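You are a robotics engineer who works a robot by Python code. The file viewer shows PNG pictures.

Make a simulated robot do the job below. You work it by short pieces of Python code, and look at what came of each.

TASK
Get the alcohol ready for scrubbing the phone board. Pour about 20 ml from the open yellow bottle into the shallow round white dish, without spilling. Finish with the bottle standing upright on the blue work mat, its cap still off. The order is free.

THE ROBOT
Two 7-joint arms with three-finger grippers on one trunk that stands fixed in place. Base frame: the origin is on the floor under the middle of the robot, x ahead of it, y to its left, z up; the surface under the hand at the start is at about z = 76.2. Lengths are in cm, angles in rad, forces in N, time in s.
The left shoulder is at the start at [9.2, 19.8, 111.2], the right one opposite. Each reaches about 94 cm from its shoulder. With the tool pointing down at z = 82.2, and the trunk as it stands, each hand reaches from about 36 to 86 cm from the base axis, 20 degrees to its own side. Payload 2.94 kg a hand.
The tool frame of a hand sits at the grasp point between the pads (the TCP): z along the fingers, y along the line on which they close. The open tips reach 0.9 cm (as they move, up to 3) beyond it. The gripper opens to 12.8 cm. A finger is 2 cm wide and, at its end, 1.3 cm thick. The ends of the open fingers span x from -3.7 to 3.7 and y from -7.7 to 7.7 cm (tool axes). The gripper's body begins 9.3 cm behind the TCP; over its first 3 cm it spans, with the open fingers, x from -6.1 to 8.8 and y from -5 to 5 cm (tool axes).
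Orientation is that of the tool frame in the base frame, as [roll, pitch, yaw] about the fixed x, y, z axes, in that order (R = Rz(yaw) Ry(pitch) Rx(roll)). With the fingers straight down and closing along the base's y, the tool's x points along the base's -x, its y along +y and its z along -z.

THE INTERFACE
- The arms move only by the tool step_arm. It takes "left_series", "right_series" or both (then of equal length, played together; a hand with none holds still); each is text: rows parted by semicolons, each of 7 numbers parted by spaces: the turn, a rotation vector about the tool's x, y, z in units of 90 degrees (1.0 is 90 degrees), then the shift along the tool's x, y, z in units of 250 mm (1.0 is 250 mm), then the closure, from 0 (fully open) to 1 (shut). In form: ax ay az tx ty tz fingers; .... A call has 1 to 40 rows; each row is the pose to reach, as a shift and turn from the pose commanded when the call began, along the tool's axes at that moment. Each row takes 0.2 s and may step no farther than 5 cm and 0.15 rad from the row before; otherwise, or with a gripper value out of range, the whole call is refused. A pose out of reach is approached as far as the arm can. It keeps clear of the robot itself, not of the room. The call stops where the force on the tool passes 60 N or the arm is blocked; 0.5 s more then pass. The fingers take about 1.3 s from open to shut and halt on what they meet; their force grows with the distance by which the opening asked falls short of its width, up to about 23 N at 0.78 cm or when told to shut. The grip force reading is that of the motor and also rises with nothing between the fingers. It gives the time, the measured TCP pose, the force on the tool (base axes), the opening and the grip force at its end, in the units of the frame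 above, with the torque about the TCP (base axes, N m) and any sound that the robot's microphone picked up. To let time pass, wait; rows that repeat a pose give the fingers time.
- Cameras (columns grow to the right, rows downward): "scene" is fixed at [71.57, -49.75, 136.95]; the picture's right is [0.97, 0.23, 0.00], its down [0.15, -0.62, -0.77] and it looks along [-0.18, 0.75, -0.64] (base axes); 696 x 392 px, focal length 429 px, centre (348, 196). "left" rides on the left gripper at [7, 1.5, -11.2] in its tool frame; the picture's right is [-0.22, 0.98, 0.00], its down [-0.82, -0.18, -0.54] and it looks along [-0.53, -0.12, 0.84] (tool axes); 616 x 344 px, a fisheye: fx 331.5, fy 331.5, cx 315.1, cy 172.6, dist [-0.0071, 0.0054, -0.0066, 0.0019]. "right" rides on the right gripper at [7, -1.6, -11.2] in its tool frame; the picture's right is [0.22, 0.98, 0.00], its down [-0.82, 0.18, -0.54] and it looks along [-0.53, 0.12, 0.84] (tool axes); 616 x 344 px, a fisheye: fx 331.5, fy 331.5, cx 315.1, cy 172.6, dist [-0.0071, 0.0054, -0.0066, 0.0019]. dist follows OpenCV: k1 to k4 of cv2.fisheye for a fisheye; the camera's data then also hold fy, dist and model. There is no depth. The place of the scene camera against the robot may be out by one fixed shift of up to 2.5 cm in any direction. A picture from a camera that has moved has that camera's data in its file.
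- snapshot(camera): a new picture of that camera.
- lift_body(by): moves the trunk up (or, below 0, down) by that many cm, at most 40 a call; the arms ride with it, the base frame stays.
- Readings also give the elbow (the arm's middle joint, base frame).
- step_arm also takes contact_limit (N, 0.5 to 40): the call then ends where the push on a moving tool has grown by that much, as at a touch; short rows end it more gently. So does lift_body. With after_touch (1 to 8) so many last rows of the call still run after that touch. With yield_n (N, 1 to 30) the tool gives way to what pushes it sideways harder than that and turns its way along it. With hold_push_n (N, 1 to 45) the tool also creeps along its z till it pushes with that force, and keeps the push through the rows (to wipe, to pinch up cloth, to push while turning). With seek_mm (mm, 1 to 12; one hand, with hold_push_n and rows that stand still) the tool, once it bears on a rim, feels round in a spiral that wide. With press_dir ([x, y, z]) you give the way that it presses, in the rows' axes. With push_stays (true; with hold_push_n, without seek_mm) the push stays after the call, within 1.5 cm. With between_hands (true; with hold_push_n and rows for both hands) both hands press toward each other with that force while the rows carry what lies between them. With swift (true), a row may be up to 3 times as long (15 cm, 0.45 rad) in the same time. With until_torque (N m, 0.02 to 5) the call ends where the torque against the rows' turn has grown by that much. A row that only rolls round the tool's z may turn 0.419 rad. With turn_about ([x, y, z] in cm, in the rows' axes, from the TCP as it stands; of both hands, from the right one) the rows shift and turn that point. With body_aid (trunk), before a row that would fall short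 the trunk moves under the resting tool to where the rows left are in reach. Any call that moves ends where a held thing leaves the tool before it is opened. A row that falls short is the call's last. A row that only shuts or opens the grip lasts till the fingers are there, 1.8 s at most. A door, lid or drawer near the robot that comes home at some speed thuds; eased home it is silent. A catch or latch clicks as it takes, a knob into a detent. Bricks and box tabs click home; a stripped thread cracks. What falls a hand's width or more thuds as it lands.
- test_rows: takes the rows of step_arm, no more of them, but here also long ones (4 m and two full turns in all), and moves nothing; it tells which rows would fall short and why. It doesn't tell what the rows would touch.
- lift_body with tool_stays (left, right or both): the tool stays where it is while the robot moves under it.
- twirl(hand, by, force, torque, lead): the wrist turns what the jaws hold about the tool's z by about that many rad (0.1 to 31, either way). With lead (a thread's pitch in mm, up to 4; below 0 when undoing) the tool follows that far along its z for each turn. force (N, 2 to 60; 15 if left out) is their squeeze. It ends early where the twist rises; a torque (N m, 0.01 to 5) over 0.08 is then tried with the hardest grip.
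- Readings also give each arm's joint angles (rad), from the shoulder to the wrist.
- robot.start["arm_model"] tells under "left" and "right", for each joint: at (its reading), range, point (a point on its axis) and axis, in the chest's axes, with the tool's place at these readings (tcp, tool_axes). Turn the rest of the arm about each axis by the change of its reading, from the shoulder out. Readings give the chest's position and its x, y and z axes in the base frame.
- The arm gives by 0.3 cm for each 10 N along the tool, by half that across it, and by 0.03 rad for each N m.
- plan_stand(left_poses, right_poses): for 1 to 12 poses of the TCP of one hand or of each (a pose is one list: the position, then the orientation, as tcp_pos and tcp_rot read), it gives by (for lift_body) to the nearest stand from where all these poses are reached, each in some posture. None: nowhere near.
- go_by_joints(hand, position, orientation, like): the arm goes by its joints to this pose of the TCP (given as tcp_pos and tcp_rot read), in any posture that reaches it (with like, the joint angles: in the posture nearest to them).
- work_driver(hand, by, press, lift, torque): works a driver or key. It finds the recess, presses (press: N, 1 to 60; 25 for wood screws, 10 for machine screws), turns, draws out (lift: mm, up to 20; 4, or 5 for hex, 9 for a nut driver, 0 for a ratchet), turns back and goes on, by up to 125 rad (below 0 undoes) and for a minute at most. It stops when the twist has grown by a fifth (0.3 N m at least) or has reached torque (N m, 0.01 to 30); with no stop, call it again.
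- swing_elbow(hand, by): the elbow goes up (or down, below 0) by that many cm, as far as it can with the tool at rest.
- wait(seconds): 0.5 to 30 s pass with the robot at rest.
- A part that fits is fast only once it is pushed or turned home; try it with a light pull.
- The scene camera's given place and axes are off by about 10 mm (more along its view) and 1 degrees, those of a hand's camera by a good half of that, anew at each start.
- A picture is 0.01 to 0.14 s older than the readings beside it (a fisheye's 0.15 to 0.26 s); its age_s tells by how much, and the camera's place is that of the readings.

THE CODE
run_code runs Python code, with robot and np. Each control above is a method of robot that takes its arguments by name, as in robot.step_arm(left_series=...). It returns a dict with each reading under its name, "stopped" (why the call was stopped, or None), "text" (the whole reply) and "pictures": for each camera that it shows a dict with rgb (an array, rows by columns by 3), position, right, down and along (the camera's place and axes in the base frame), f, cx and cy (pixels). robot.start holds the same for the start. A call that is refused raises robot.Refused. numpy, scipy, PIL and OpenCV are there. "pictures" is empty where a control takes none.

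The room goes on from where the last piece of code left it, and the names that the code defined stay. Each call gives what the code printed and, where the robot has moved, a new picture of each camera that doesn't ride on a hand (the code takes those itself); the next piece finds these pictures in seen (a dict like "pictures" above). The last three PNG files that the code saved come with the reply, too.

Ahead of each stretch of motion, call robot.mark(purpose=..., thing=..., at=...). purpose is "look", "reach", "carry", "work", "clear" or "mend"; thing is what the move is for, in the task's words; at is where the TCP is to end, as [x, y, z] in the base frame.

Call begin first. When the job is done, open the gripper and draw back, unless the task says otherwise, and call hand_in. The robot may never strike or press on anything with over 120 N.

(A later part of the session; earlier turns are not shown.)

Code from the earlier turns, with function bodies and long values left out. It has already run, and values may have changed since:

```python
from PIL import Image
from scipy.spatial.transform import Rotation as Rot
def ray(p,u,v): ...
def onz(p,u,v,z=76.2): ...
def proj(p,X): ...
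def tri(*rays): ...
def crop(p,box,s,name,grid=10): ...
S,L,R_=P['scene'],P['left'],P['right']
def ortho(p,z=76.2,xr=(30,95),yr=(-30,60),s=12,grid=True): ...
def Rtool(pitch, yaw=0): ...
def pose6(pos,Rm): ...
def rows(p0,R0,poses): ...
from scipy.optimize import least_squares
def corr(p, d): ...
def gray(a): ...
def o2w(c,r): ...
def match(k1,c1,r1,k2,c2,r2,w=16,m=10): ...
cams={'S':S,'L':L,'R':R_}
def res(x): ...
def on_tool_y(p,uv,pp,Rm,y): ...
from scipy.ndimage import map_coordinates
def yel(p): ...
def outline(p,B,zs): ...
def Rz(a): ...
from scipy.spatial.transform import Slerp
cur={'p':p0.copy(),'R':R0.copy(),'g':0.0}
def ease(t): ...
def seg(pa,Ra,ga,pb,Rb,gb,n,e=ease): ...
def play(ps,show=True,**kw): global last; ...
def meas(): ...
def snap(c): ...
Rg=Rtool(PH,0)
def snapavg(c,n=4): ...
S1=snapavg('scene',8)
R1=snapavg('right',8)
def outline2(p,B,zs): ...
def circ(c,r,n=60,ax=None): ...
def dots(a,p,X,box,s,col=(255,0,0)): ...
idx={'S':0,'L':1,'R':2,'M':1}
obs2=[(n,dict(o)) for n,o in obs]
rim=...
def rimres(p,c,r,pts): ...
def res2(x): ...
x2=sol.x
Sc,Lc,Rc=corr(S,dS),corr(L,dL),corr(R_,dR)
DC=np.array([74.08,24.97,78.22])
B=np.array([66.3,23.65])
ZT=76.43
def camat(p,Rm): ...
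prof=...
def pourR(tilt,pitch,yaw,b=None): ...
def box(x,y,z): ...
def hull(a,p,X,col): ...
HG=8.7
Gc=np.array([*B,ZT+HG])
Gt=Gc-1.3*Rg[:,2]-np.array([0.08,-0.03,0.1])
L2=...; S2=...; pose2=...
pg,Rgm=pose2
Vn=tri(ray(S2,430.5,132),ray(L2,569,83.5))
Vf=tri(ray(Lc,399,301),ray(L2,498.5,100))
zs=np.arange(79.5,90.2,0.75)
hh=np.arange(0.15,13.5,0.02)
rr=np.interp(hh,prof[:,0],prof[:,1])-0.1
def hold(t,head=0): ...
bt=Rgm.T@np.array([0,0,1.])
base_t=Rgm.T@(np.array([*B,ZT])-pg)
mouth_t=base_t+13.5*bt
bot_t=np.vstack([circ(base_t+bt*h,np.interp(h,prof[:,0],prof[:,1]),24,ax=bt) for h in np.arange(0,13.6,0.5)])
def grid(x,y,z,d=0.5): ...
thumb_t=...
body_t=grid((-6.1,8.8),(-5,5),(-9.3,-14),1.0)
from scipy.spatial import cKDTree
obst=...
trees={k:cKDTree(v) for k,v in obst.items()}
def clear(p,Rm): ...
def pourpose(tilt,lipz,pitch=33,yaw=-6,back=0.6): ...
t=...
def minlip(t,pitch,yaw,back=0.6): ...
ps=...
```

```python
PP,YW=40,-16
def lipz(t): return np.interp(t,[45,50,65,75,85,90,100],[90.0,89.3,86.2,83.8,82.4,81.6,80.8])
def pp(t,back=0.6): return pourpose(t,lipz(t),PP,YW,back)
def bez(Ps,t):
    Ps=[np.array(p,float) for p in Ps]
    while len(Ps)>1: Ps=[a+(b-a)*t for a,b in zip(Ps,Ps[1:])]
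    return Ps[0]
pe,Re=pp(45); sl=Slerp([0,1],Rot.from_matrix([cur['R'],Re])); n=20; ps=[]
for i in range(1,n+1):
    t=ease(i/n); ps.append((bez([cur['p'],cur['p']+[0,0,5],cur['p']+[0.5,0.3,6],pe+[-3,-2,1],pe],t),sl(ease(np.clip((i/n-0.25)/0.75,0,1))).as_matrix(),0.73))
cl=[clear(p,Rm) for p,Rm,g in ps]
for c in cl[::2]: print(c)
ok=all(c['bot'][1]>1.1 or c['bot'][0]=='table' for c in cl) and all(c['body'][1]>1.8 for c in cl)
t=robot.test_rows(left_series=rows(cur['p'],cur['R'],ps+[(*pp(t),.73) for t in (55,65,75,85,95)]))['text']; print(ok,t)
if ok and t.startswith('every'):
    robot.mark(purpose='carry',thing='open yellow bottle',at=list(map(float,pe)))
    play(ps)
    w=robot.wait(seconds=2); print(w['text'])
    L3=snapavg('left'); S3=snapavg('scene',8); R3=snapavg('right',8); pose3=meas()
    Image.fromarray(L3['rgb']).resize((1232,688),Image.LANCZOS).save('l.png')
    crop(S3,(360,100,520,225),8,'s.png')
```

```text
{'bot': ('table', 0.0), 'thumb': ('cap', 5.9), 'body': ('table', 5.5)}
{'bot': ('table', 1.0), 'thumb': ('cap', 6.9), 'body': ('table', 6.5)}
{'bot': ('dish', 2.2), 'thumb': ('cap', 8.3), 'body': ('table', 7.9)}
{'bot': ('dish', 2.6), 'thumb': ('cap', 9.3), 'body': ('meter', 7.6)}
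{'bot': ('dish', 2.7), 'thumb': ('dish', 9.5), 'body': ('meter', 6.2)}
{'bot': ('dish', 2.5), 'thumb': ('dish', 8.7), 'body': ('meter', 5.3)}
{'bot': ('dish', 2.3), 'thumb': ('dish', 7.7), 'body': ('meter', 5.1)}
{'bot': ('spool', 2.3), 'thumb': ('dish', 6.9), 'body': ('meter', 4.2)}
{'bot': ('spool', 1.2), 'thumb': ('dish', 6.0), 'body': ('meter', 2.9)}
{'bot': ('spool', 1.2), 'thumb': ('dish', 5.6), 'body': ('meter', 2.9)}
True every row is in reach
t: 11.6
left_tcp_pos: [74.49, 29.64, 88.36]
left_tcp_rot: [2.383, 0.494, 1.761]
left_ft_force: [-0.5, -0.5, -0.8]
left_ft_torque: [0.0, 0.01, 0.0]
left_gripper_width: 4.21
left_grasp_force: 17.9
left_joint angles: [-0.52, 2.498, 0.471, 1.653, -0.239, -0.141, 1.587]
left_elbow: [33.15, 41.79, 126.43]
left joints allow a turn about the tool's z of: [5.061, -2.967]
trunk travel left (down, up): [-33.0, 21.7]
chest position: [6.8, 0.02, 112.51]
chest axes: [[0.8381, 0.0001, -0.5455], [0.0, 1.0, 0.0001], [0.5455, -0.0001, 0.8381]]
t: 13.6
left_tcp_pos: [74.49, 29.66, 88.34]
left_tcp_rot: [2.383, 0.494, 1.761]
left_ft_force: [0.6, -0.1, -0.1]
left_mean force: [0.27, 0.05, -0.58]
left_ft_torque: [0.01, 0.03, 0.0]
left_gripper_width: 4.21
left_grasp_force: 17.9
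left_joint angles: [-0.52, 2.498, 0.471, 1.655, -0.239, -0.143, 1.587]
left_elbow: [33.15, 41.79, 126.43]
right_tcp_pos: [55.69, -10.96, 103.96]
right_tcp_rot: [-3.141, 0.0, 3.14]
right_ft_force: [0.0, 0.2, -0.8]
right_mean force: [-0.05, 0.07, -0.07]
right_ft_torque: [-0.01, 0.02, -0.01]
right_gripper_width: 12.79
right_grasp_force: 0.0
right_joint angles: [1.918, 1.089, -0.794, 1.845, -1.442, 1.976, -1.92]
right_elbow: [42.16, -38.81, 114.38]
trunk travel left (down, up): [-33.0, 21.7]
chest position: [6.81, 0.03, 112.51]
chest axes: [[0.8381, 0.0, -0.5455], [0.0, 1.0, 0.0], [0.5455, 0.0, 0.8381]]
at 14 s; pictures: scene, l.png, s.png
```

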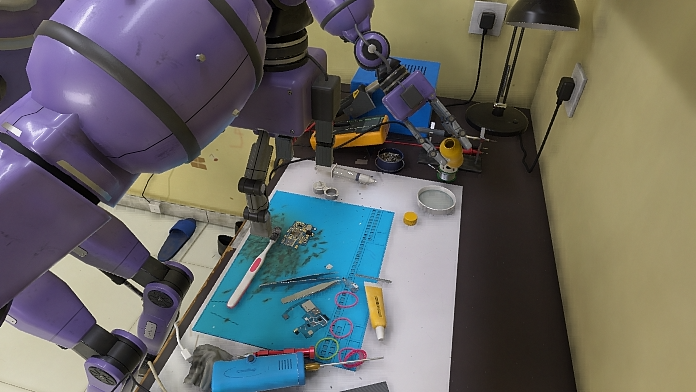

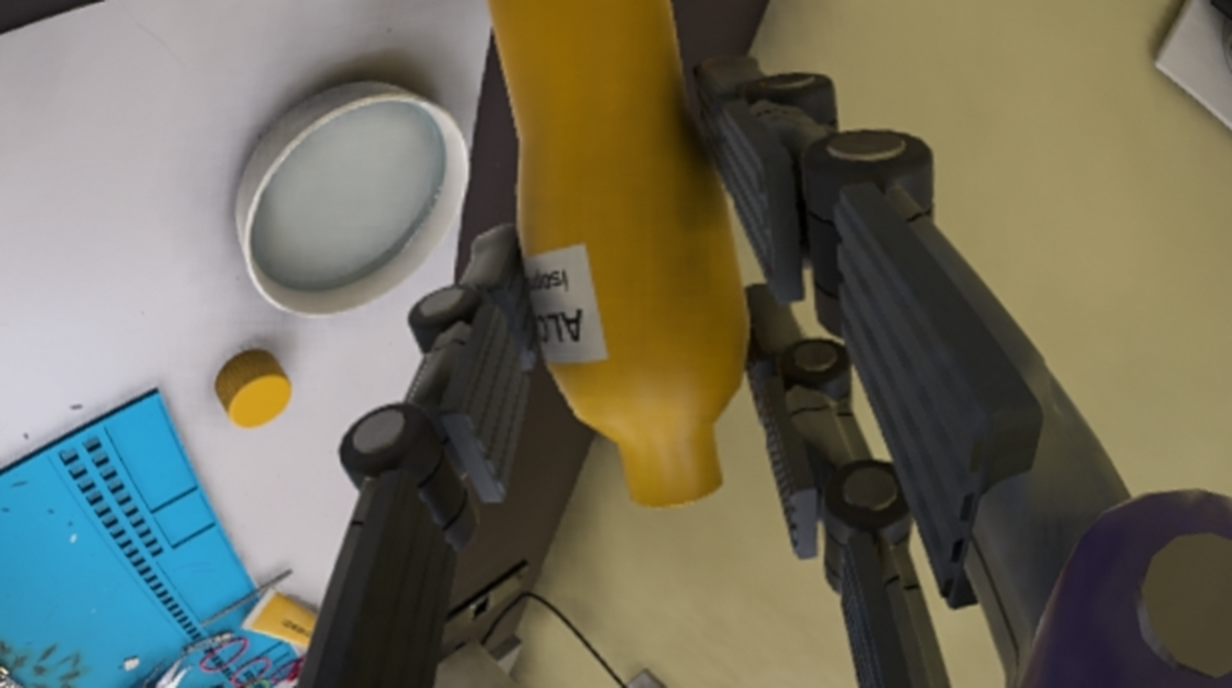

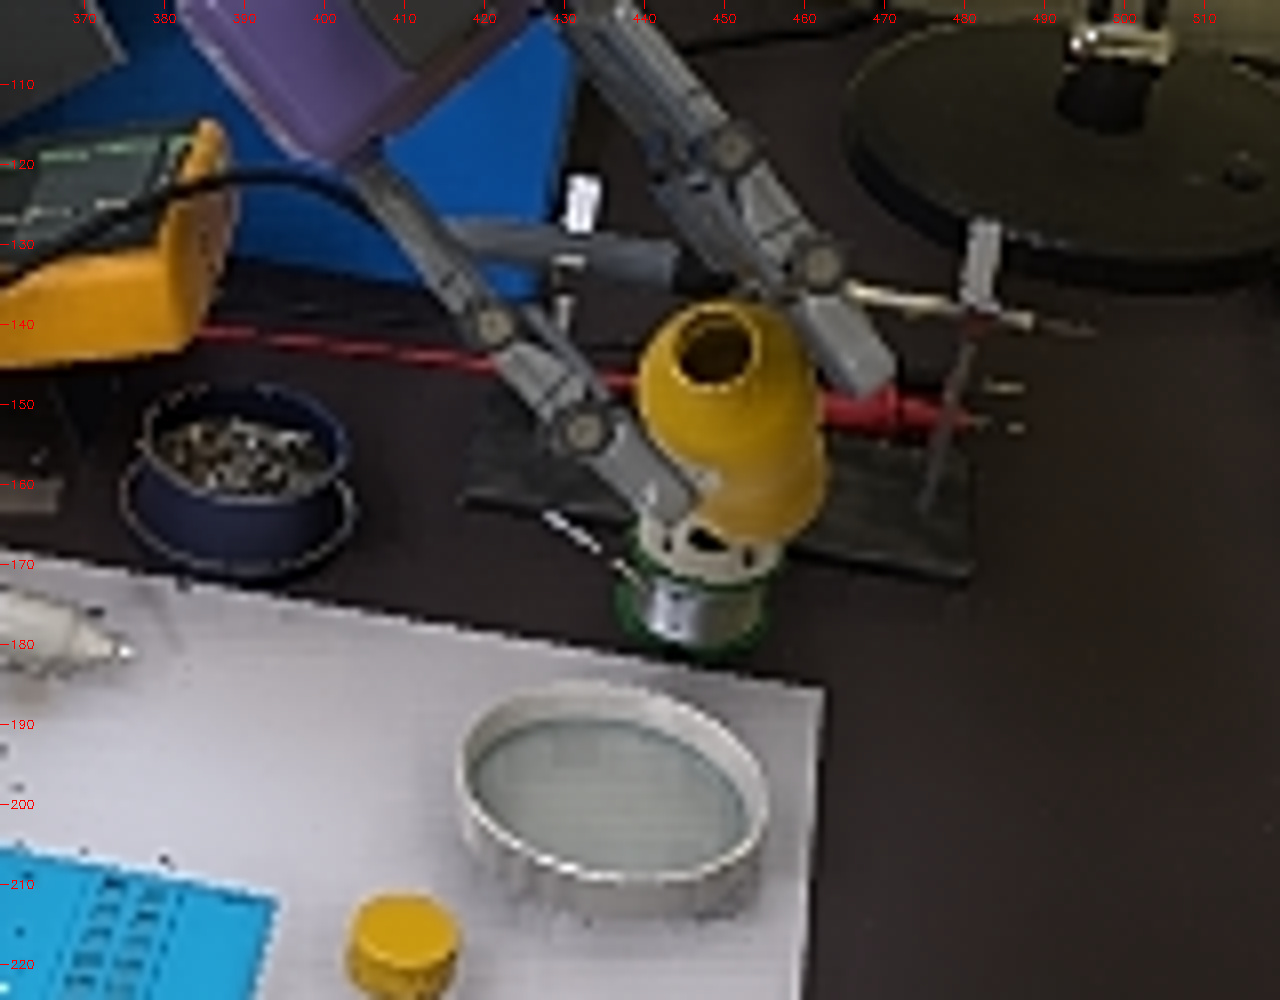

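```python
bx=(108,30,244,166)
a=crop(L3,bx,7,'l.png')
dots(a,L3,circ(DC,4.19),bx,7); dots(a,L3,circ(DC-[0,0,1.8],4.19),bx,7,(0,0,255))
Image.fromarray(a).save('l2.png')
crop(S3,(430,128,470,168),20,'s.png')
```

```text
at 14 s; pictures: l.png, l2.png, s.png
```

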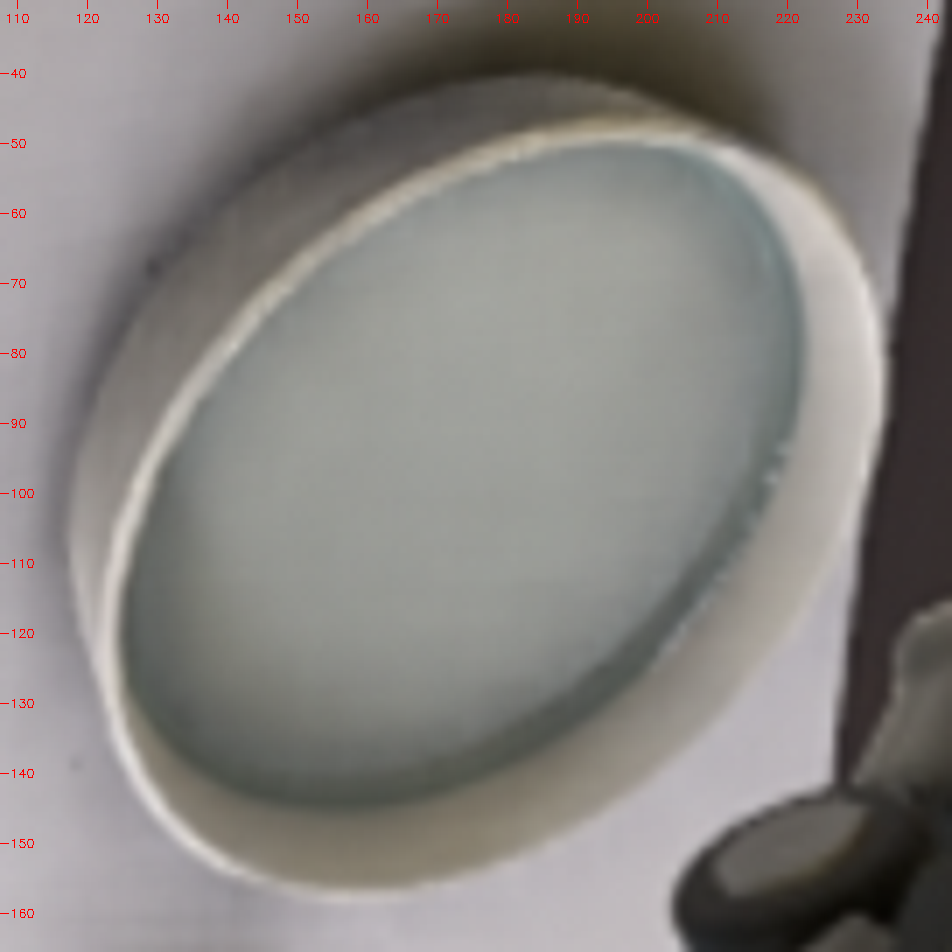

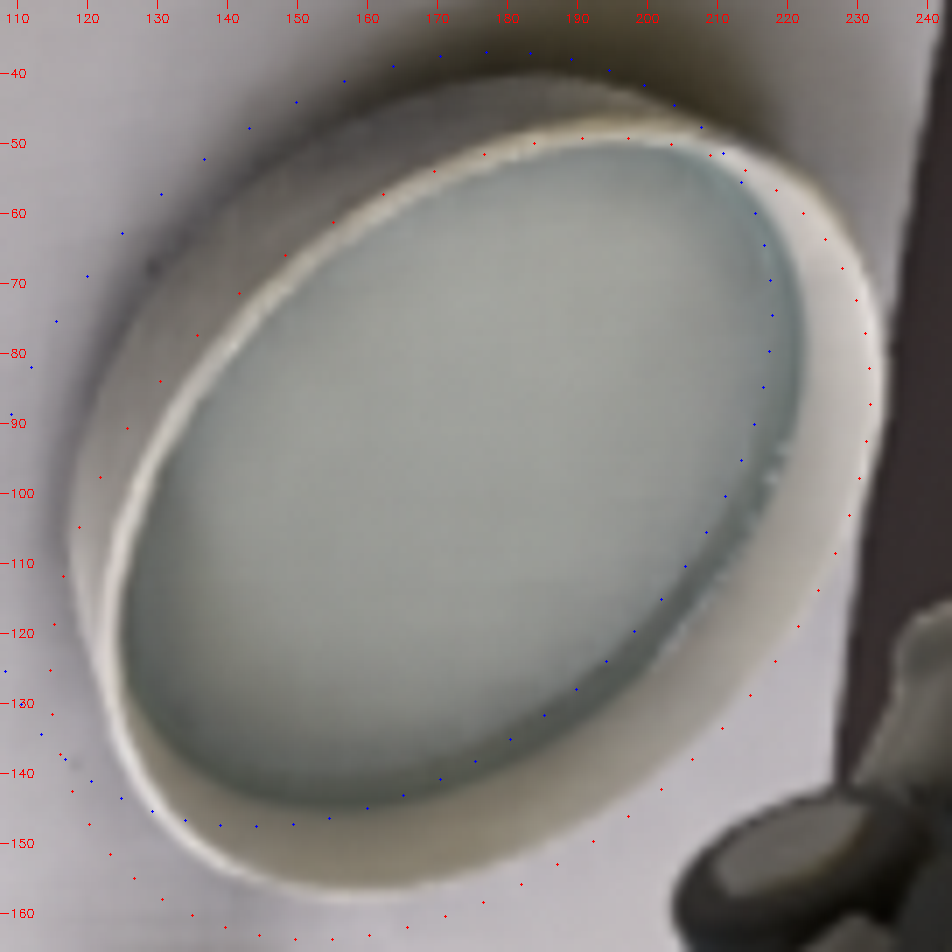

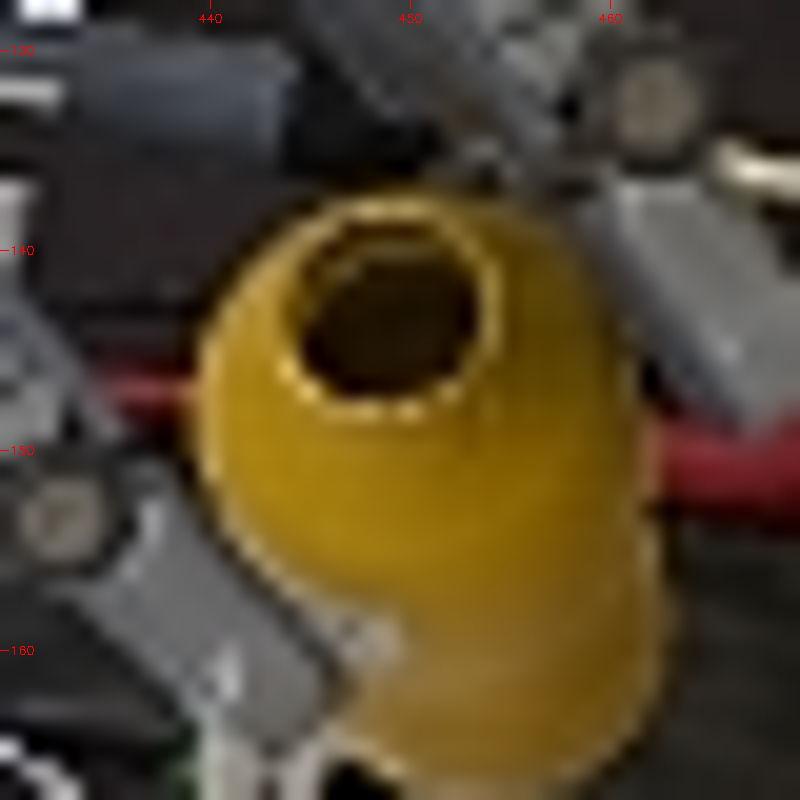

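```python
cams.update(N=L2['raw'],O=L3['raw']); idx.update(N=1,O=1)
h2=lambda u,v:np.array([u/2-.25,v/2-.25])
for n,o in obs2:
    if n=='papFL': o['N']=h2(831,18)
    if n=='dot': o['O']=h2(73,538)
    if n=='chip': o['O']=h2(131,663)
free=[('mouth',{'S':(404.2,147),'L':(275,281.5),'M':(333.9,180.1)},[66.3,23.6,89.9]),
 ('cap',{'S':(410.2,215.8),'L':(255.8,238.6),'M':(234.1,28.9),'N':h2(394,54),'O':h2(259,402)},[69.7,18.1,77.8]),
 ('spool',{'S':(448,166.8),'L':(367.5,252.5),'N':h2(937,37)},[75.8,35.9,78.8])]
c7=lambda u,v:(108+u/7-.5,30+v/7-.5)
rim['O']=[c7(*q) for q in ((101,650),(112,550),(150,445),(215,345),(300,252),(400,182),(500,136),(610,116),(700,127),(790,168),(860,255),(886,370),(872,490),(700,762),(560,852),(450,893),(360,903),(260,889),(170,840),(118,755))]
rim['N']=[tuple(h2(*q)) for q in ((690,72),(730,57),(760,40),(769,23))]
def rimres(p,c,r,pts):
    X=proj(p,circ(c,r,361)); pts=np.array(pts); i=np.minimum(np.linalg.norm(X[None]-pts[:,None],axis=2).argmin(1),359)
    t=X[i+1]-X[i]; t/=np.linalg.norm(t,axis=1)[:,None]; e=pts-X[i]
    return t[:,0]*e[:,1]-t[:,1]*e[:,0]
x3=np.concatenate([x2[:19+3*len(obs2)]]+[f[2] for f in free]+[[74.2,25.1,78.1,4.1]])
sol=least_squares(res2,x3,loss='soft_l1',max_nfev=40); x3=sol.x
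print(sol.cost,x3[:19].round(3)); print(x3[-13:].round(2))
for i,(n,o) in enumerate(obs2): print(n,x3[19+3*i:22+3*i].round(2))
print((sol.fun[-24:]*2).round(1)); print((sol.fun[-76:-24]*.8).round(1)); print((sol.fun[-98:-76]*.5).round(1))
```

```text
67.80465966276512 [ 0.246 -0.496  2.652 -0.005  0.016 -0.028  0.024  0.247  0.863 -0.024  0.003 -0.007  0.392  0.009 -0.08  -0.001  0.009  0.003 76.275]
[66.33 23.6  89.96 69.87 17.96 77.6  76.28 35.8  78.19 74.45 24.99 78.02  4.14]
matFL [66.39 19.67 76.43]
matNL [40.47 19.61 76.38]
papFL [79.9  32.77 76.2 ]
papNL [39.55 32.69 76.27]
matNR [ 40.48 -16.21  76.46]
dot [60.33 14.23 76.46]
chip [57.45  1.63 76.66]
ring1 [62.17 -4.36 76.51]
ring2 [62.68 -9.77 76.47]
ring3 [ 61.59 -13.82  76.5 ]
tape [55.68 35.66 76.25]
spk [58.12 23.77 76.22]
pcb [49.37  7.92 76.69]
rod [68.49  1.21 76.51]
[ 3.8 -2.8  2.8 -2.  -0.9  0.1 -0.7 -0.4 -0.7 -0.1 -1.9 -0.6  1.1  0.6  1.3 -0.2  0.6 -1.1 -0.6  0.3  0.2 -0.4 -0.9  0.4]
[-0.8 -0.6 -0.4 -0.5  0.3  1.5  1.7  1.6  1.8 -0.5 -0.1  0.1 -0.4 -1.   0.2  1.1  1.4  0.7  0.4  1.3  0.6  0.  -0.1 -0.3  0.  -0.1 -0.3 -0.2 -0.6 -0.4 -0.1
 -0.1  0.5  0.7  1.1  1.   0.3 -0.3 -0.9 -0.7  0.2  1.6  0.7  0.3 -0.2 -0.3  0.2 -0.3 -2.9 -3.9 -4.3 -0.7]
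[-0.4 -0.3  0.5  0.2 -0.2 -0.1 -0.   0.1  0.1  0.3 -1.7 -1.7  0.4  2.5 -0.3 -0.1  0.5  1.8 -0.4 -0.6  0.3  0.2]
at 14 s; pictures: none, as the robot has not moved
```

```python
dS,dL,dR=x3[:6],x3[6:12],x3[12:18]
Sc,Lc,Rc=corr(S,dS),corr(L,dL),corr(R_,dR)
S1,S2,S3=[corr(q['raw'],dS) for q in (S1,S2,S3)]; L3=corr(cams['O'],dL); R3=corr(R3['raw'],dR); R1=corr(R1['raw'],dR)
DC=np.array([74.35,25.05,78.05])
f=least_squares(lambda v:rimres(L3,[v[0],v[1],78.05],v[2],rim['O']),[74.3,25,4.1]); print('rim from hand cam',f.x,np.abs(f.fun).mean())
cO=np.array([*f.x[:2],78.05]); RO=f.x[2]
liq=[c7(*q) for q in ((140,730),(200,780),(270,806),(350,812),(450,796),(550,754),(640,685),(720,595),(775,490),(800,410),(805,320),(785,240),(745,185))]
inn=[c7(*q) for q in ((120,640),(133,545),(170,450),(232,358),(312,272),(410,202),(505,160),(610,142))]
f=least_squares(lambda v:rimres(L3,cO,v[0],inn),[3.9]); RI=f.x[0]; print('inner r',RI,f.fun.round(1))
f=least_squares(lambda v:rimres(L3,cO-[0,0,v[0]],v[1],liq),[1.2,3.9]); print('liquid depth under rim, r',f.x,f.fun.round(1))
f=least_squares(lambda v:rimres(L3,cO-[0,0,v[0]],RI,liq),[1.2]); print('liquid depth under rim',f.x,f.fun.round(1))
f=least_squares(lambda v:rimres(L3,cO-[0,0,v[0]],RO,[c7(*q) for q in ((70,520),(92,400),(160,270),(290,150),(430,88),(540,74))]),[1.8]); print('foot',f.x,f.fun.round(1))
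f=least_squares(lambda v:rimres(S3,[v[0],v[1],78.05],v[2],rim['S']),[74.3,25,4.1]); print('rim from scene',f.x); cS=np.array([*f.x[:2],78.05])
def wall(p,c,r,angs,ds,ch=None):
    im=p.get('f32',p['rgb']).astype(np.float32)
    A,Dp=np.meshgrid(np.radians(angs),ds)
    uv=proj(p,np.stack([c[0]+r*np.cos(A).ravel(),c[1]+r*np.sin(A).ravel(),c[2]-Dp.ravel()],1)).astype(np.float32).reshape(A.shape+(2,))
    return np.stack([map_coordinates(im[...,k],[uv[...,1],uv[...,0]],order=1) for k in range(3)],-1)
from scipy.ndimage import gaussian_filter1d
ds=np.arange(-0.6,2.6,0.01)
def scene_level(p):
    out=[]
    for a0 in (55,80,105):
        W=wall(p,cS,RI,np.arange(a0,a0+25,0.5),ds)[...,0].mean(1); g=gaussian_filter1d(W,14,order=1)
        m=(ds>0.45)&(ds<2); out.append(ds[m][g[m].argmin()])
    return np.array(out)
print([scene_level(q) for q in (Sc,S1,S2,S3)])
print('mouth now',onz(S3,448.9,143,(pose3[0]+pose3[1]@mouth_t)[2]),pose3[0]+pose3[1]@mouth_t)
Image.fromarray(np.vstack([wall(S3,cS,RI,np.arange(0,180,0.2),ds),wall(L3,cO,RI,np.arange(-120,60,0.2),ds),wall(R3,DC,RI,np.arange(-30,150,0.2),ds)]).clip(0,255).astype(np.uint8)).save('w.png')
```

```text
rim from hand cam [74.43955994 25.01768943  4.13855755] 0.5095534354611766
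inner r 3.936012302103663 [-0.2 -0.1 -0.1 -0.4 -0.   0.2  0.4  0.2]
liquid depth under rim, r [0.90513476 3.74732318] [ 0.9  0.1 -0.4 -0.5  0.   0.6  0.5  0.4 -0.3 -0.3 -0.4 -0.1 -0.2]
liquid depth under rim [1.14420027] [-1.8 -1.5 -1.1 -0.5  0.5  1.4  1.3  1.1  0.2 -0.2 -0.9 -1.7 -2.8]
foot [1.16087762] [-2.1 -0.3  1.2  1.2  0.1 -1.1]
rim from scene [74.3562002  24.85219869  4.17443066]
[array([0.98, 1.02, 1.04]), array([0.98, 1.02, 1.04]), array([0.98, 1.02, 1.04]), array([0.97, 0.98, 1.04])]
mouth now [74.68862834 25.88448859 90.96348335] [74.54877027 26.1420977  90.96348335]
at 14 s; pictures: w.png
```

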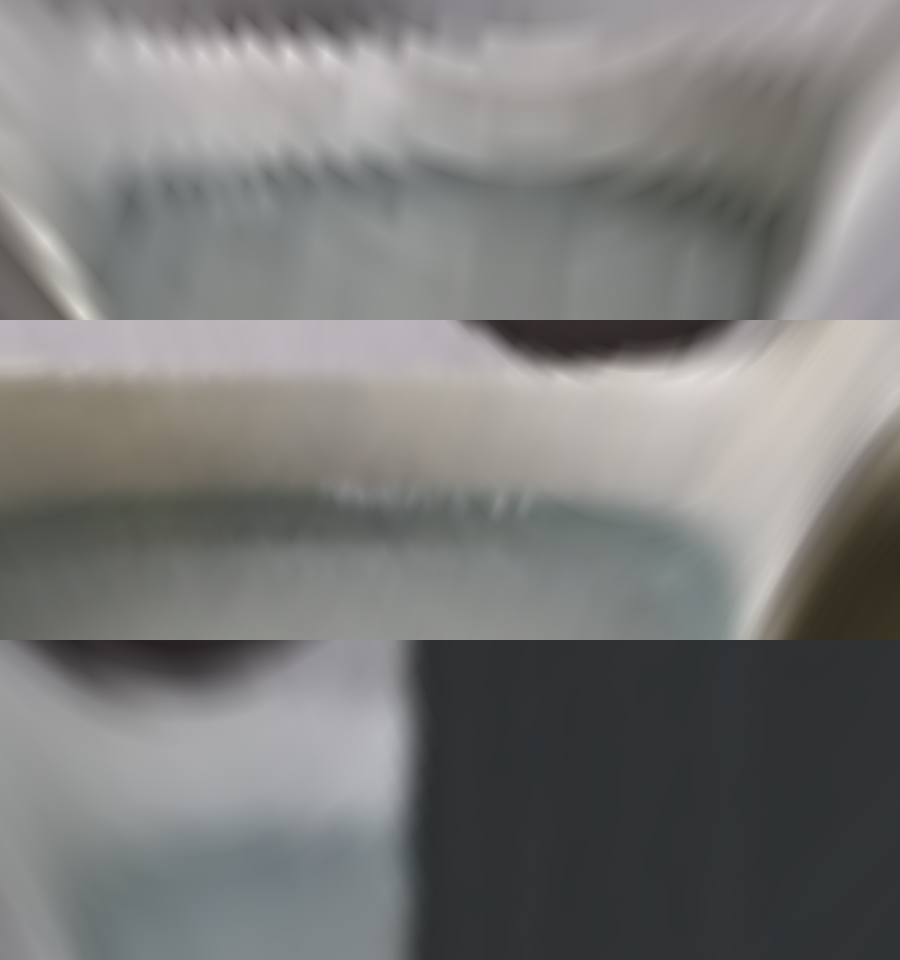

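```python
DC=np.array([74.35,25.05,78.2])
tilt=45; log=[]
def realtilt(): return np.degrees(np.arccos((meas()[1]@bt)[2]))
def look():
    l=snap('left'); s_=snap('scene'); log.append((last['t'],realtilt(),l,s_))
    print('t',last['t'],'tilt %.2f'%realtilt(),'level',scene_level(s_),last['stopped'],last['left_ft_force'],[ (k,v) for k,v in last.items() if 'sound' in k or 'hear' in k])
    return l,s_
def tiltto(t1,n,e=ease):
    global tilt
    ps=[(*pp(tilt+(t1-tilt)*e(i/n)),0.73) for i in range(1,n+1)]
    play(ps,show=False); tilt=t1
def show(k=1):
    A=[];Bs=[]
    for t,ti,l,s_ in log[-k:]:
        A.append(crop(l,(190,150,390,330),5 if k==1 else 3,'tmp0.jpg',0)); Bs.append(crop(s_,(405,150,480,218),13 if k==1 else 8,'tmp0.jpg',0))
    Image.fromarray(np.hstack(A)).save('l.png'); Image.fromarray(np.hstack(Bs)).save('s.png')
print([clear(*pp(t)) for t in (50,55,60,72)])
robot.mark(purpose='work',thing='pour alcohol from the yellow bottle into the white dish',at=list(map(float,pp(85)[0])))
tiltto(72,12); look(); show()
```

```text
[{'bot': ('spool', 1.4), 'thumb': ('dish', 5.0), 'body': ('meter', 3.1)}, {'bot': ('spool', 1.3), 'thumb': ('dish', 4.3), 'body': ('iron', 3.3)}, {'bot': ('spool', 1.5), 'thumb': ('dish', 3.7), 'body': ('iron', 2.7)}, {'bot': ('spool', 2.7), 'thumb': ('dish', 2.0), 'body': ('iron', 2.1)}]
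t 16.2 tilt 71.96 level [0.97 0.99 1.04] None [0.7, 1.0, -0.1] []
at 16 s; pictures: scene, l.png, s.png
```

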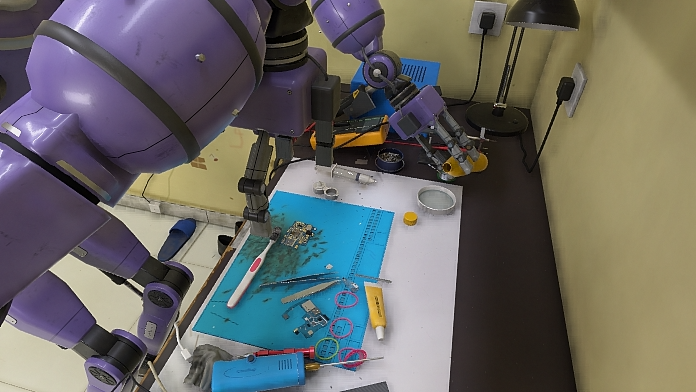

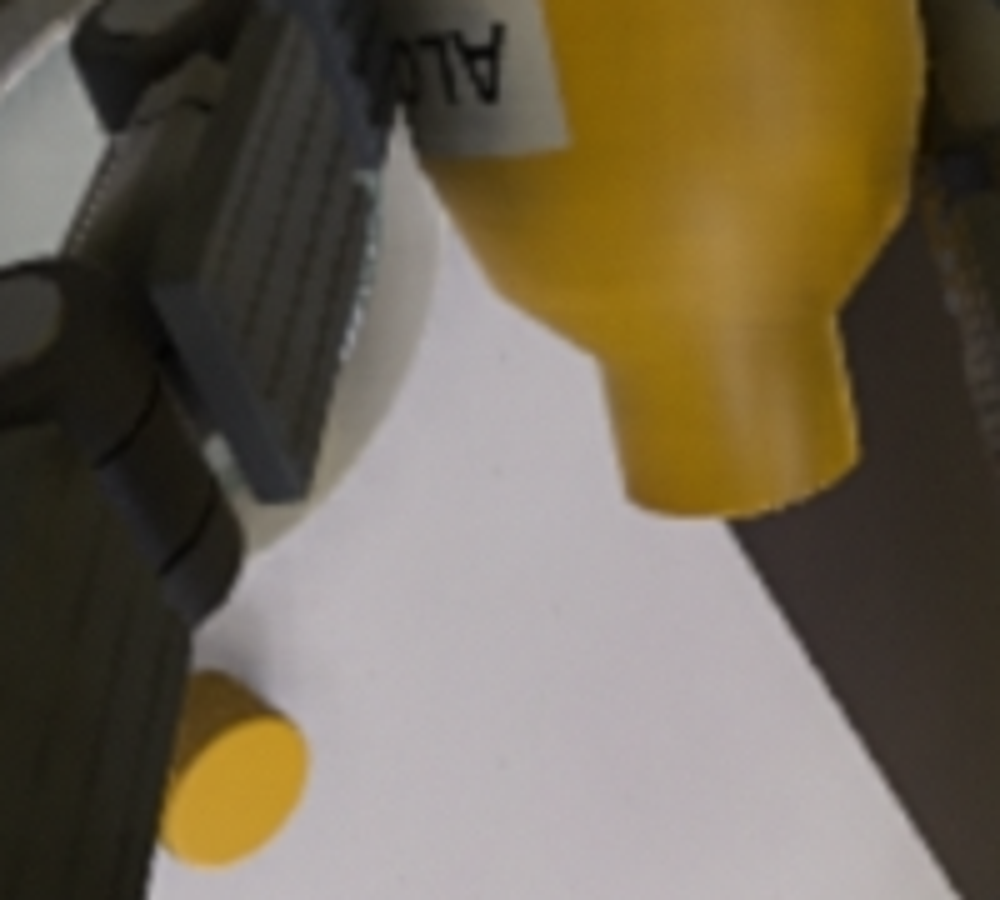

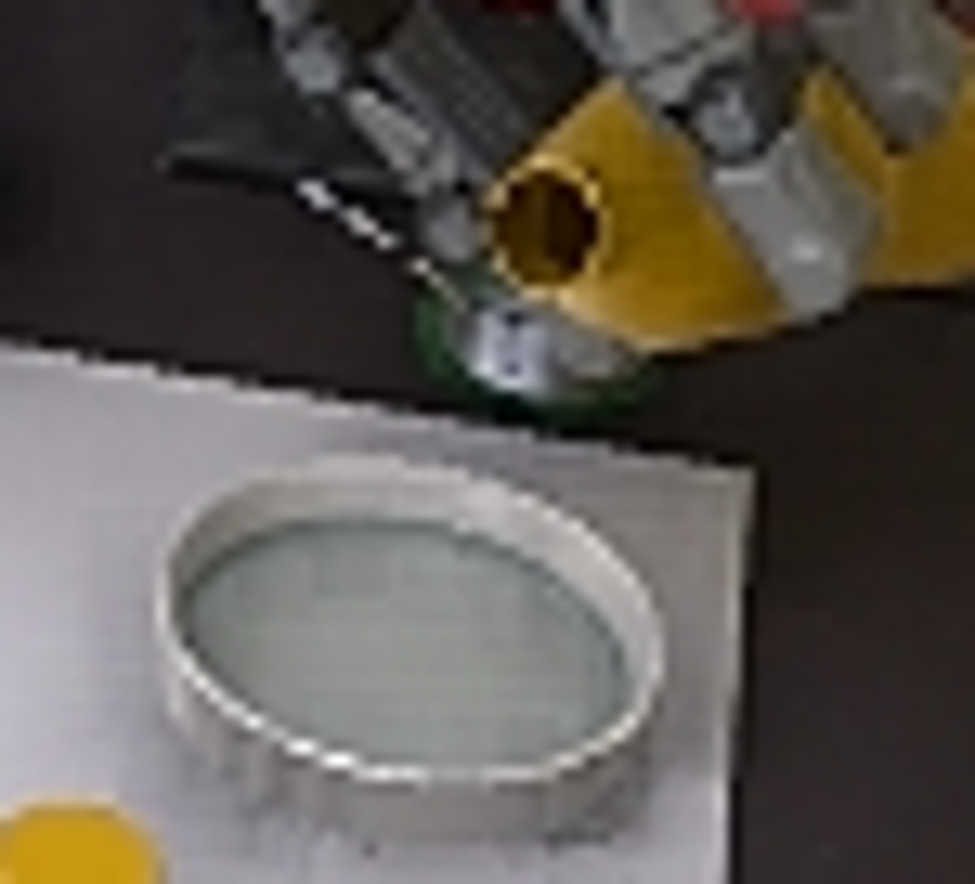

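```python
lv0=np.array([0.975,1.0,1.04])
def streamsig(l):
    a=l['rgb'][232:268,298:309].astype(float).mean(1).mean(1); t=np.arange(len(a)); return np.abs(a-np.polyval(np.polyfit(t,a,1),t)).max()
print(streamsig(log[-1][2]))
for t1 in (75,77.5,79.5):
    tiltto(t1,3,lambda t:t); l,s_=look(); sg=streamsig(l); print(sg)
    if sg>5 or (lv0-scene_level(s_)).mean()>0.025: break
show(min(3,len(log)))
```

```text
0.5858728858728739
t 17.2 tilt 74.76 level [0.97 0.99 1.04] None [0.9, -1.1, -1.1] []
0.7341562341563304
t 18.3 tilt 77.45 level [0.97 1.   1.04] None [1.5, -0.1, -0.2] []
1.070847470847525
t 19.6 tilt 79.51 level [0.97 1.   1.04] None [0.1, -1.0, 0.2] []
1.7774137774137841
at 20 s; pictures: scene, l.png, s.png
```

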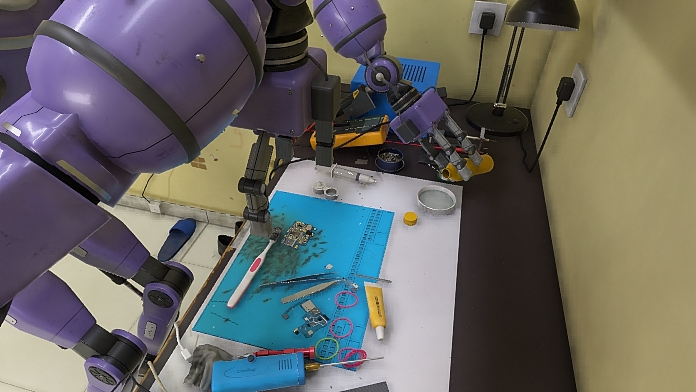

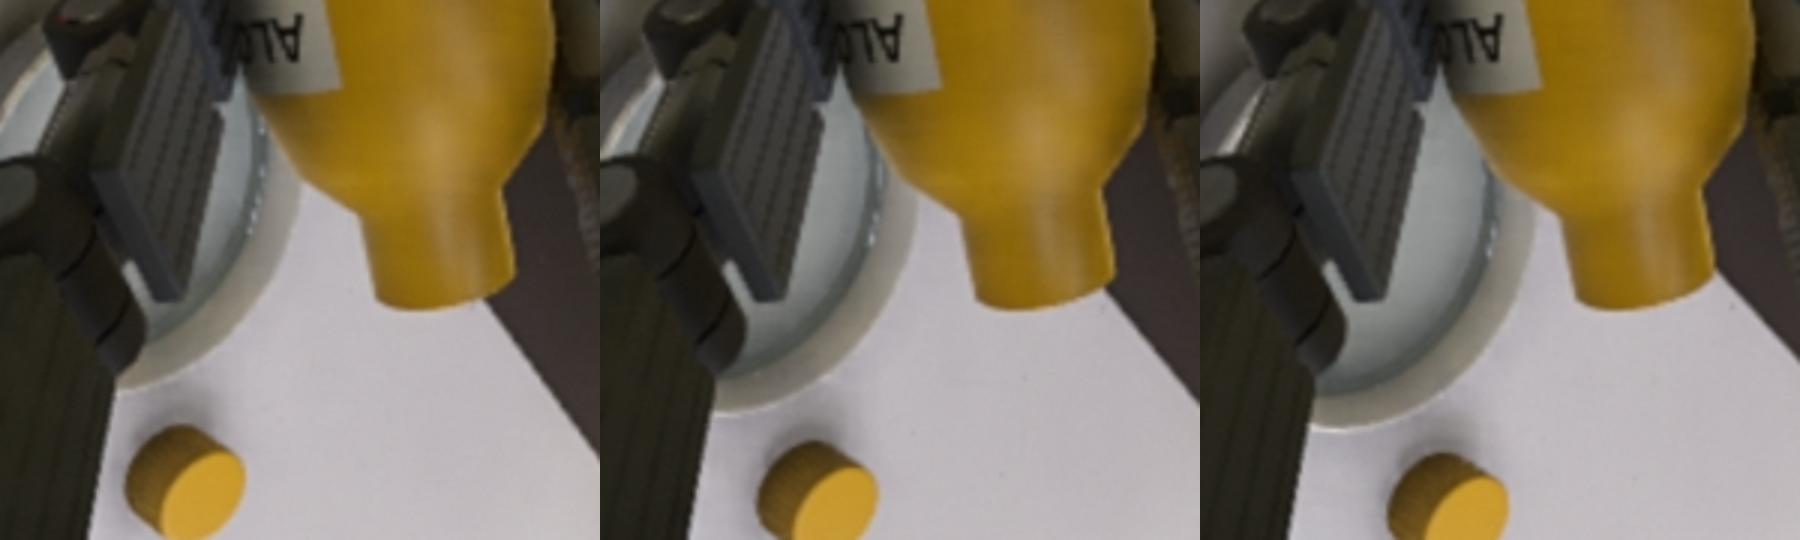

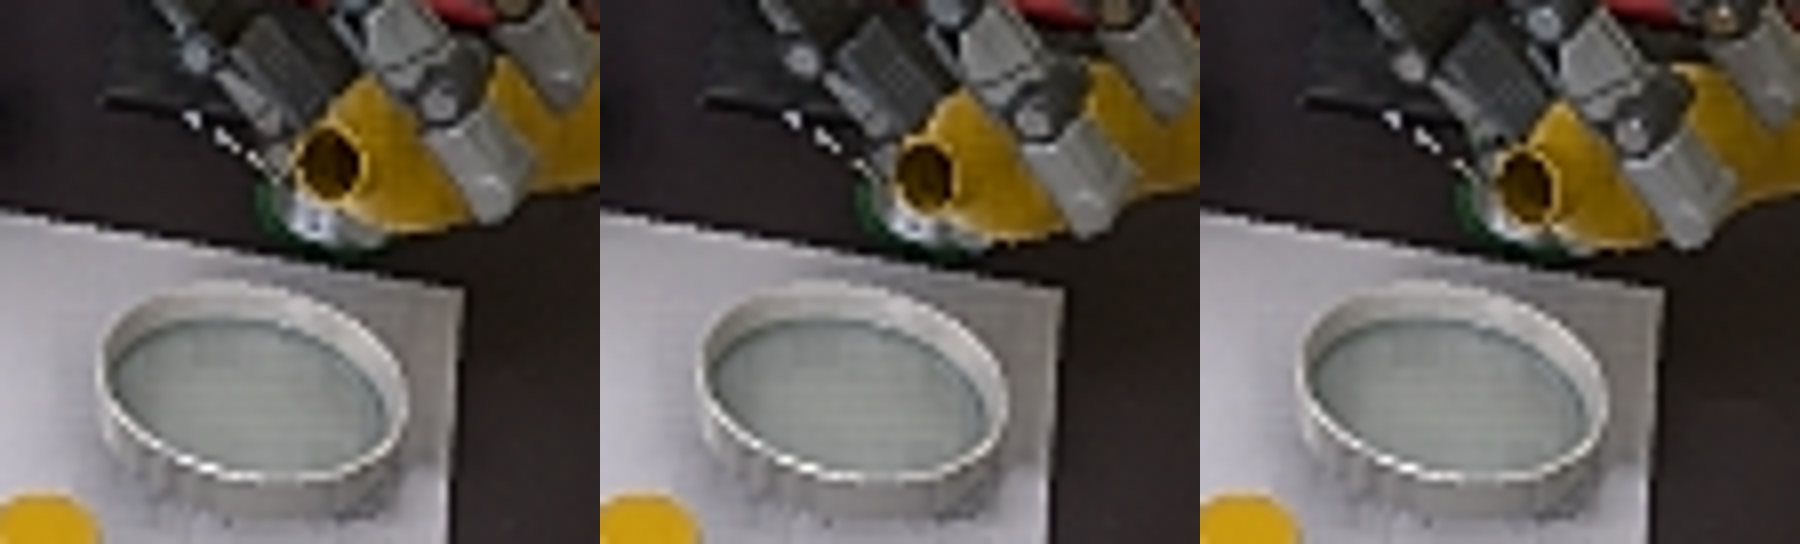

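```python
for t1 in (81.3,83):
    tiltto(t1,3,lambda t:t); l,s_=look(); sg=streamsig(l); print(sg)
    if sg>8 or (lv0-scene_level(s_)).mean()>0.025: break
show(2)
```

```text
t 21.3 tilt 81.36 level [0.97 1.01 1.04] None [-0.6, 0.1, -0.1] []
5.670397670397733
t 22.5 tilt 82.94 level [0.97 1.02 1.04] None [0.0, -0.5, -0.7] []
10.222540722540757
at 23 s; pictures: scene, l.png, s.png
```

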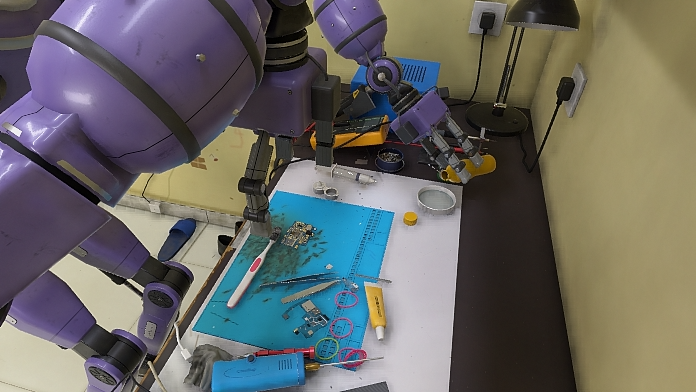

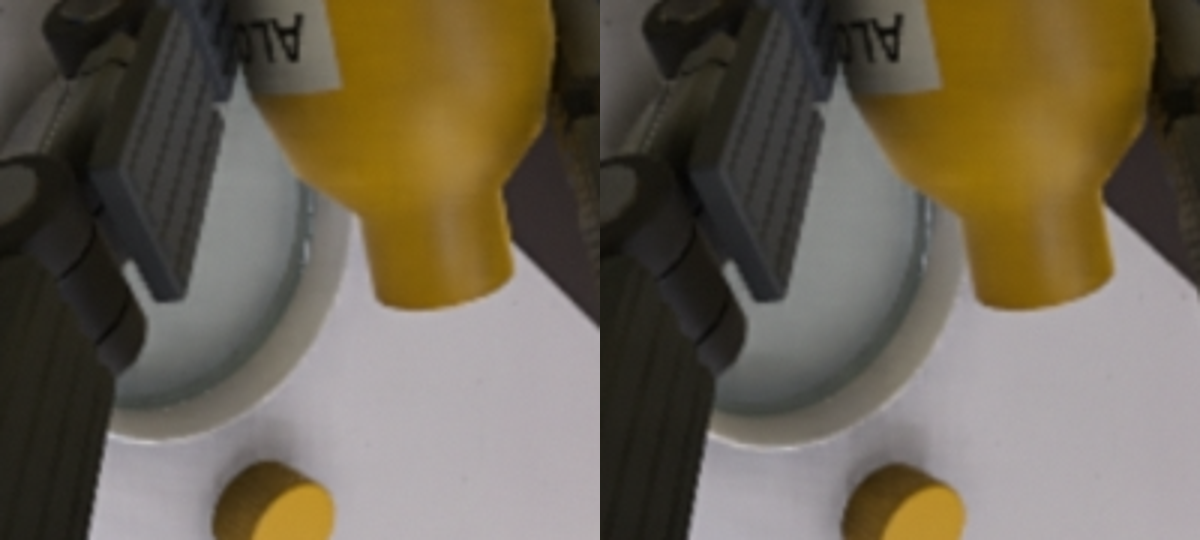

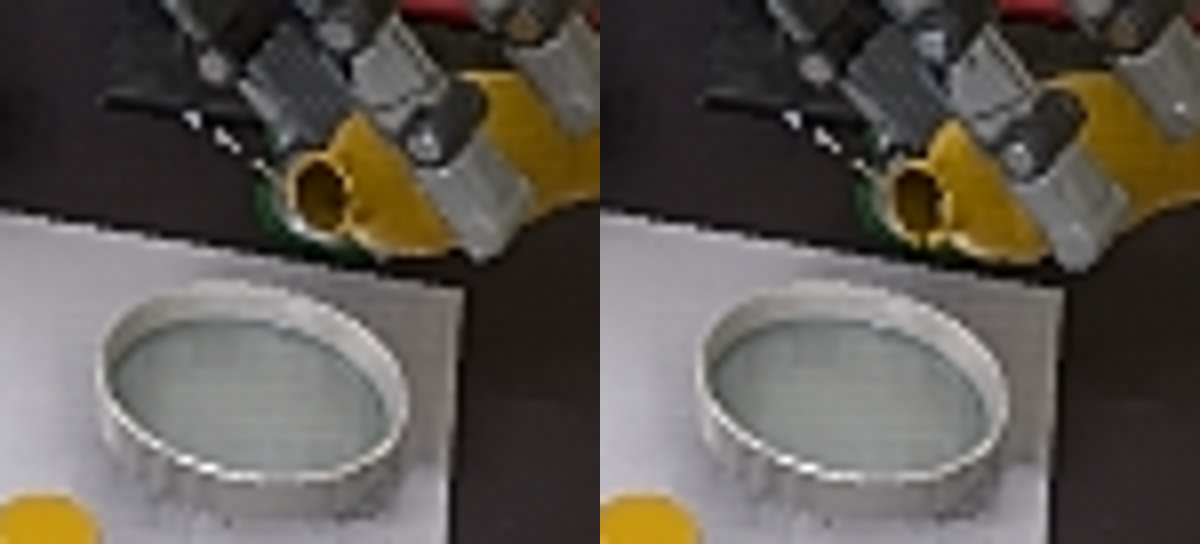

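```python
def hand_level(p):
    out=[]
    for a0 in (-120,-100,-80,-60):
        W=wall(p,cO,RI,np.arange(a0,a0+20,0.3),ds2).mean(1)
        g=gaussian_filter1d(W[:,0]/W[:,1],7,order=1); m=(ds2>0.1)&(ds2<1.7); 
        g=gaussian_filter1d(np.log(W[:,0]),6,order=1); e=ds2[m][g[m].argmin()]
        g=gaussian_filter1d(W[:,2]/W[:,1],8,order=1); m=(ds2>-0.9)&(ds2<0.35); r=ds2[m][g[m].argmin()]
        out.append((round(float(r),2),round(float(e-r),2)))
    return out
ds2=np.arange(-1.3,2.2,0.01)
print(hand_level(L3))
for q in log[1:]: print(round(q[1],1),hand_level(q[2]))
tiltto(84.6,3,lambda t:t); l,s_=look(); print(hand_level(l)); l,s_=look(); print(hand_level(l)); show(2)
```

```text
[(-0.03, 1.22), (-0.02, 1.14), (-0.03, 1.12), (-0.05, 1.25)]
74.8 [(-0.1, 1.2), (-0.19, 1.18), (-0.23, 1.24), (-0.33, 1.36)]
77.4 [(0.04, 1.22), (0.03, 1.18), (-0.01, 1.31), (-0.01, 1.4)]
79.5 [(0.02, 1.19), (-0.02, 1.2), (-0.04, 1.33), (-0.05, 1.39)]
81.4 [(-0.15, 1.21), (-0.18, 1.19), (-0.22, 1.33), (-0.17, 1.34)]
82.9 [(-0.08, 1.23), (-0.1, 1.21), (0.34, 0.89), (-0.9, 2.23)]
t 24.2 tilt 84.72 level [0.97 1.02 1.04] None [0.3, 0.2, -0.2] []
[(-0.14, 1.23), (-0.17, 1.21), (-0.9, 2.06), (-0.8, 2.01)]
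t 24.2 tilt 84.72 level [0.97 1.02 1.04] None [0.3, 0.2, -0.2] []
[(-0.17, 1.23), (-0.19, 1.2), (-0.9, 2.04), (-0.78, 1.98)]
at 24 s; pictures: scene, l.png, s.png
```

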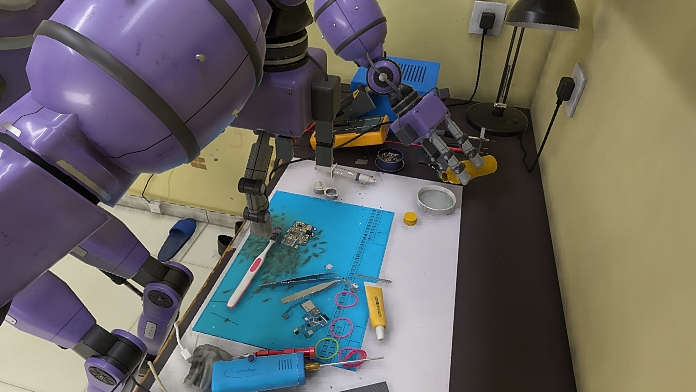

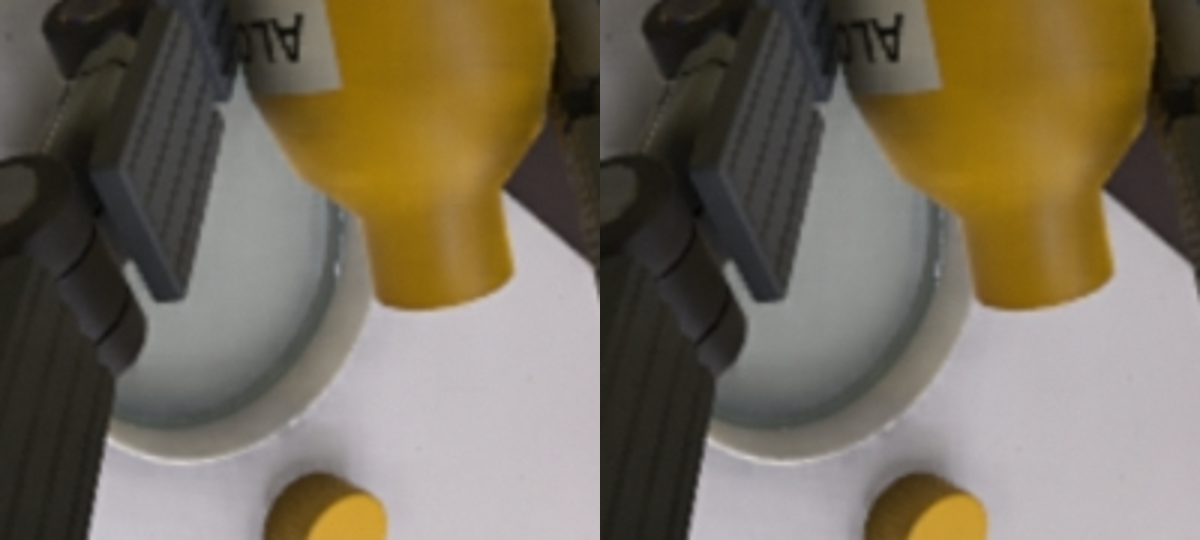

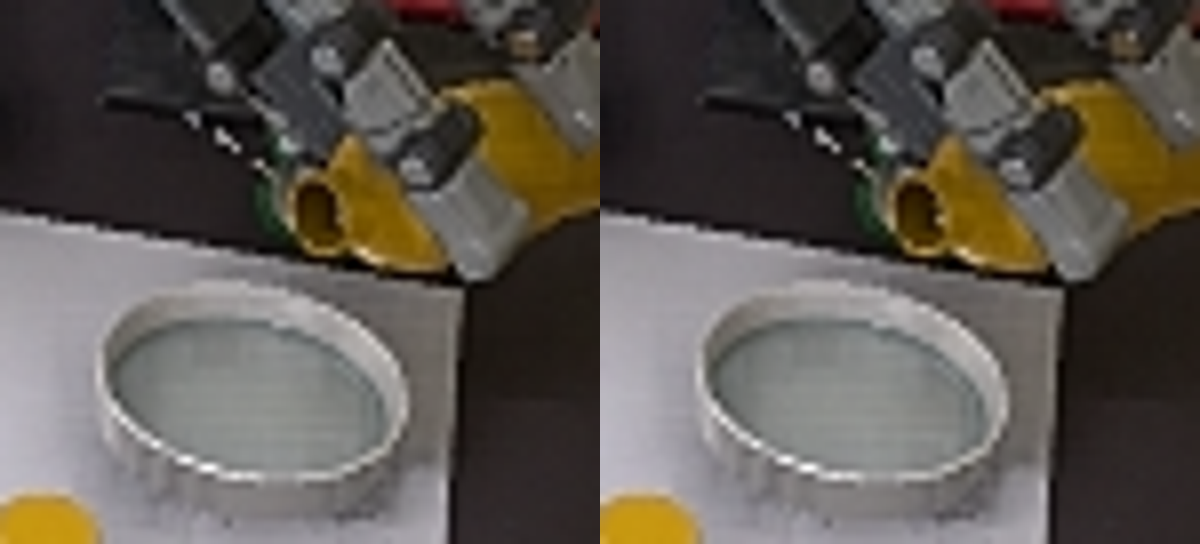

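```python
def gauges():
    l,s_=look(); h=hand_level(l)[:2]; print('   hand',h,'rise hand %.2f scene %.2f'%(1.22-np.mean([q[1] for q in h]),(np.array([.97,1.02,1.04])-scene_level(s_)).mean()), 'tint',(s_['rgb'][196:204,426:444].mean((0,1))/s_['rgb'][225:240,425:450].mean((0,1))).round(3))
tiltto(86.2,3,lambda t:t); gauges(); gauges(); show(2)
print([ (q[3]['rgb'][196:204,426:444].mean((0,1))/q[3]['rgb'][225:240,425:450].mean((0,1))).round(3) for q in log])
```

```text
t 25.8 tilt 86.12 level [0.97 1.02 1.04] None [0.4, 0.5, -0.1] []
   hand [(-0.04, 1.23), (-0.05, 1.21)] rise hand 0.00 scene -0.00 tint [0.742 0.77  0.729]
t 25.8 tilt 86.12 level [0.97 1.02 1.04] None [0.4, 0.5, -0.1] []
   hand [(-0.03, 1.24), (-0.05, 1.22)] rise hand -0.01 scene -0.00 tint [0.741 0.768 0.727]
[array([0.766, 0.795, 0.752]), array([0.759, 0.788, 0.745]), array([0.756, 0.784, 0.742]), array([0.754, 0.782, 0.74 ]), array([0.751, 0.779, 0.739]), array([0.746, 0.775, 0.732]), array([0.741, 0.769, 0.727]), array([0.741, 0.769, 0.729]), array([0.742, 0.77 , 0.729]), array([0.741, 0.768, 0.727])]
at 26 s; pictures: scene, l.png, s.png
```

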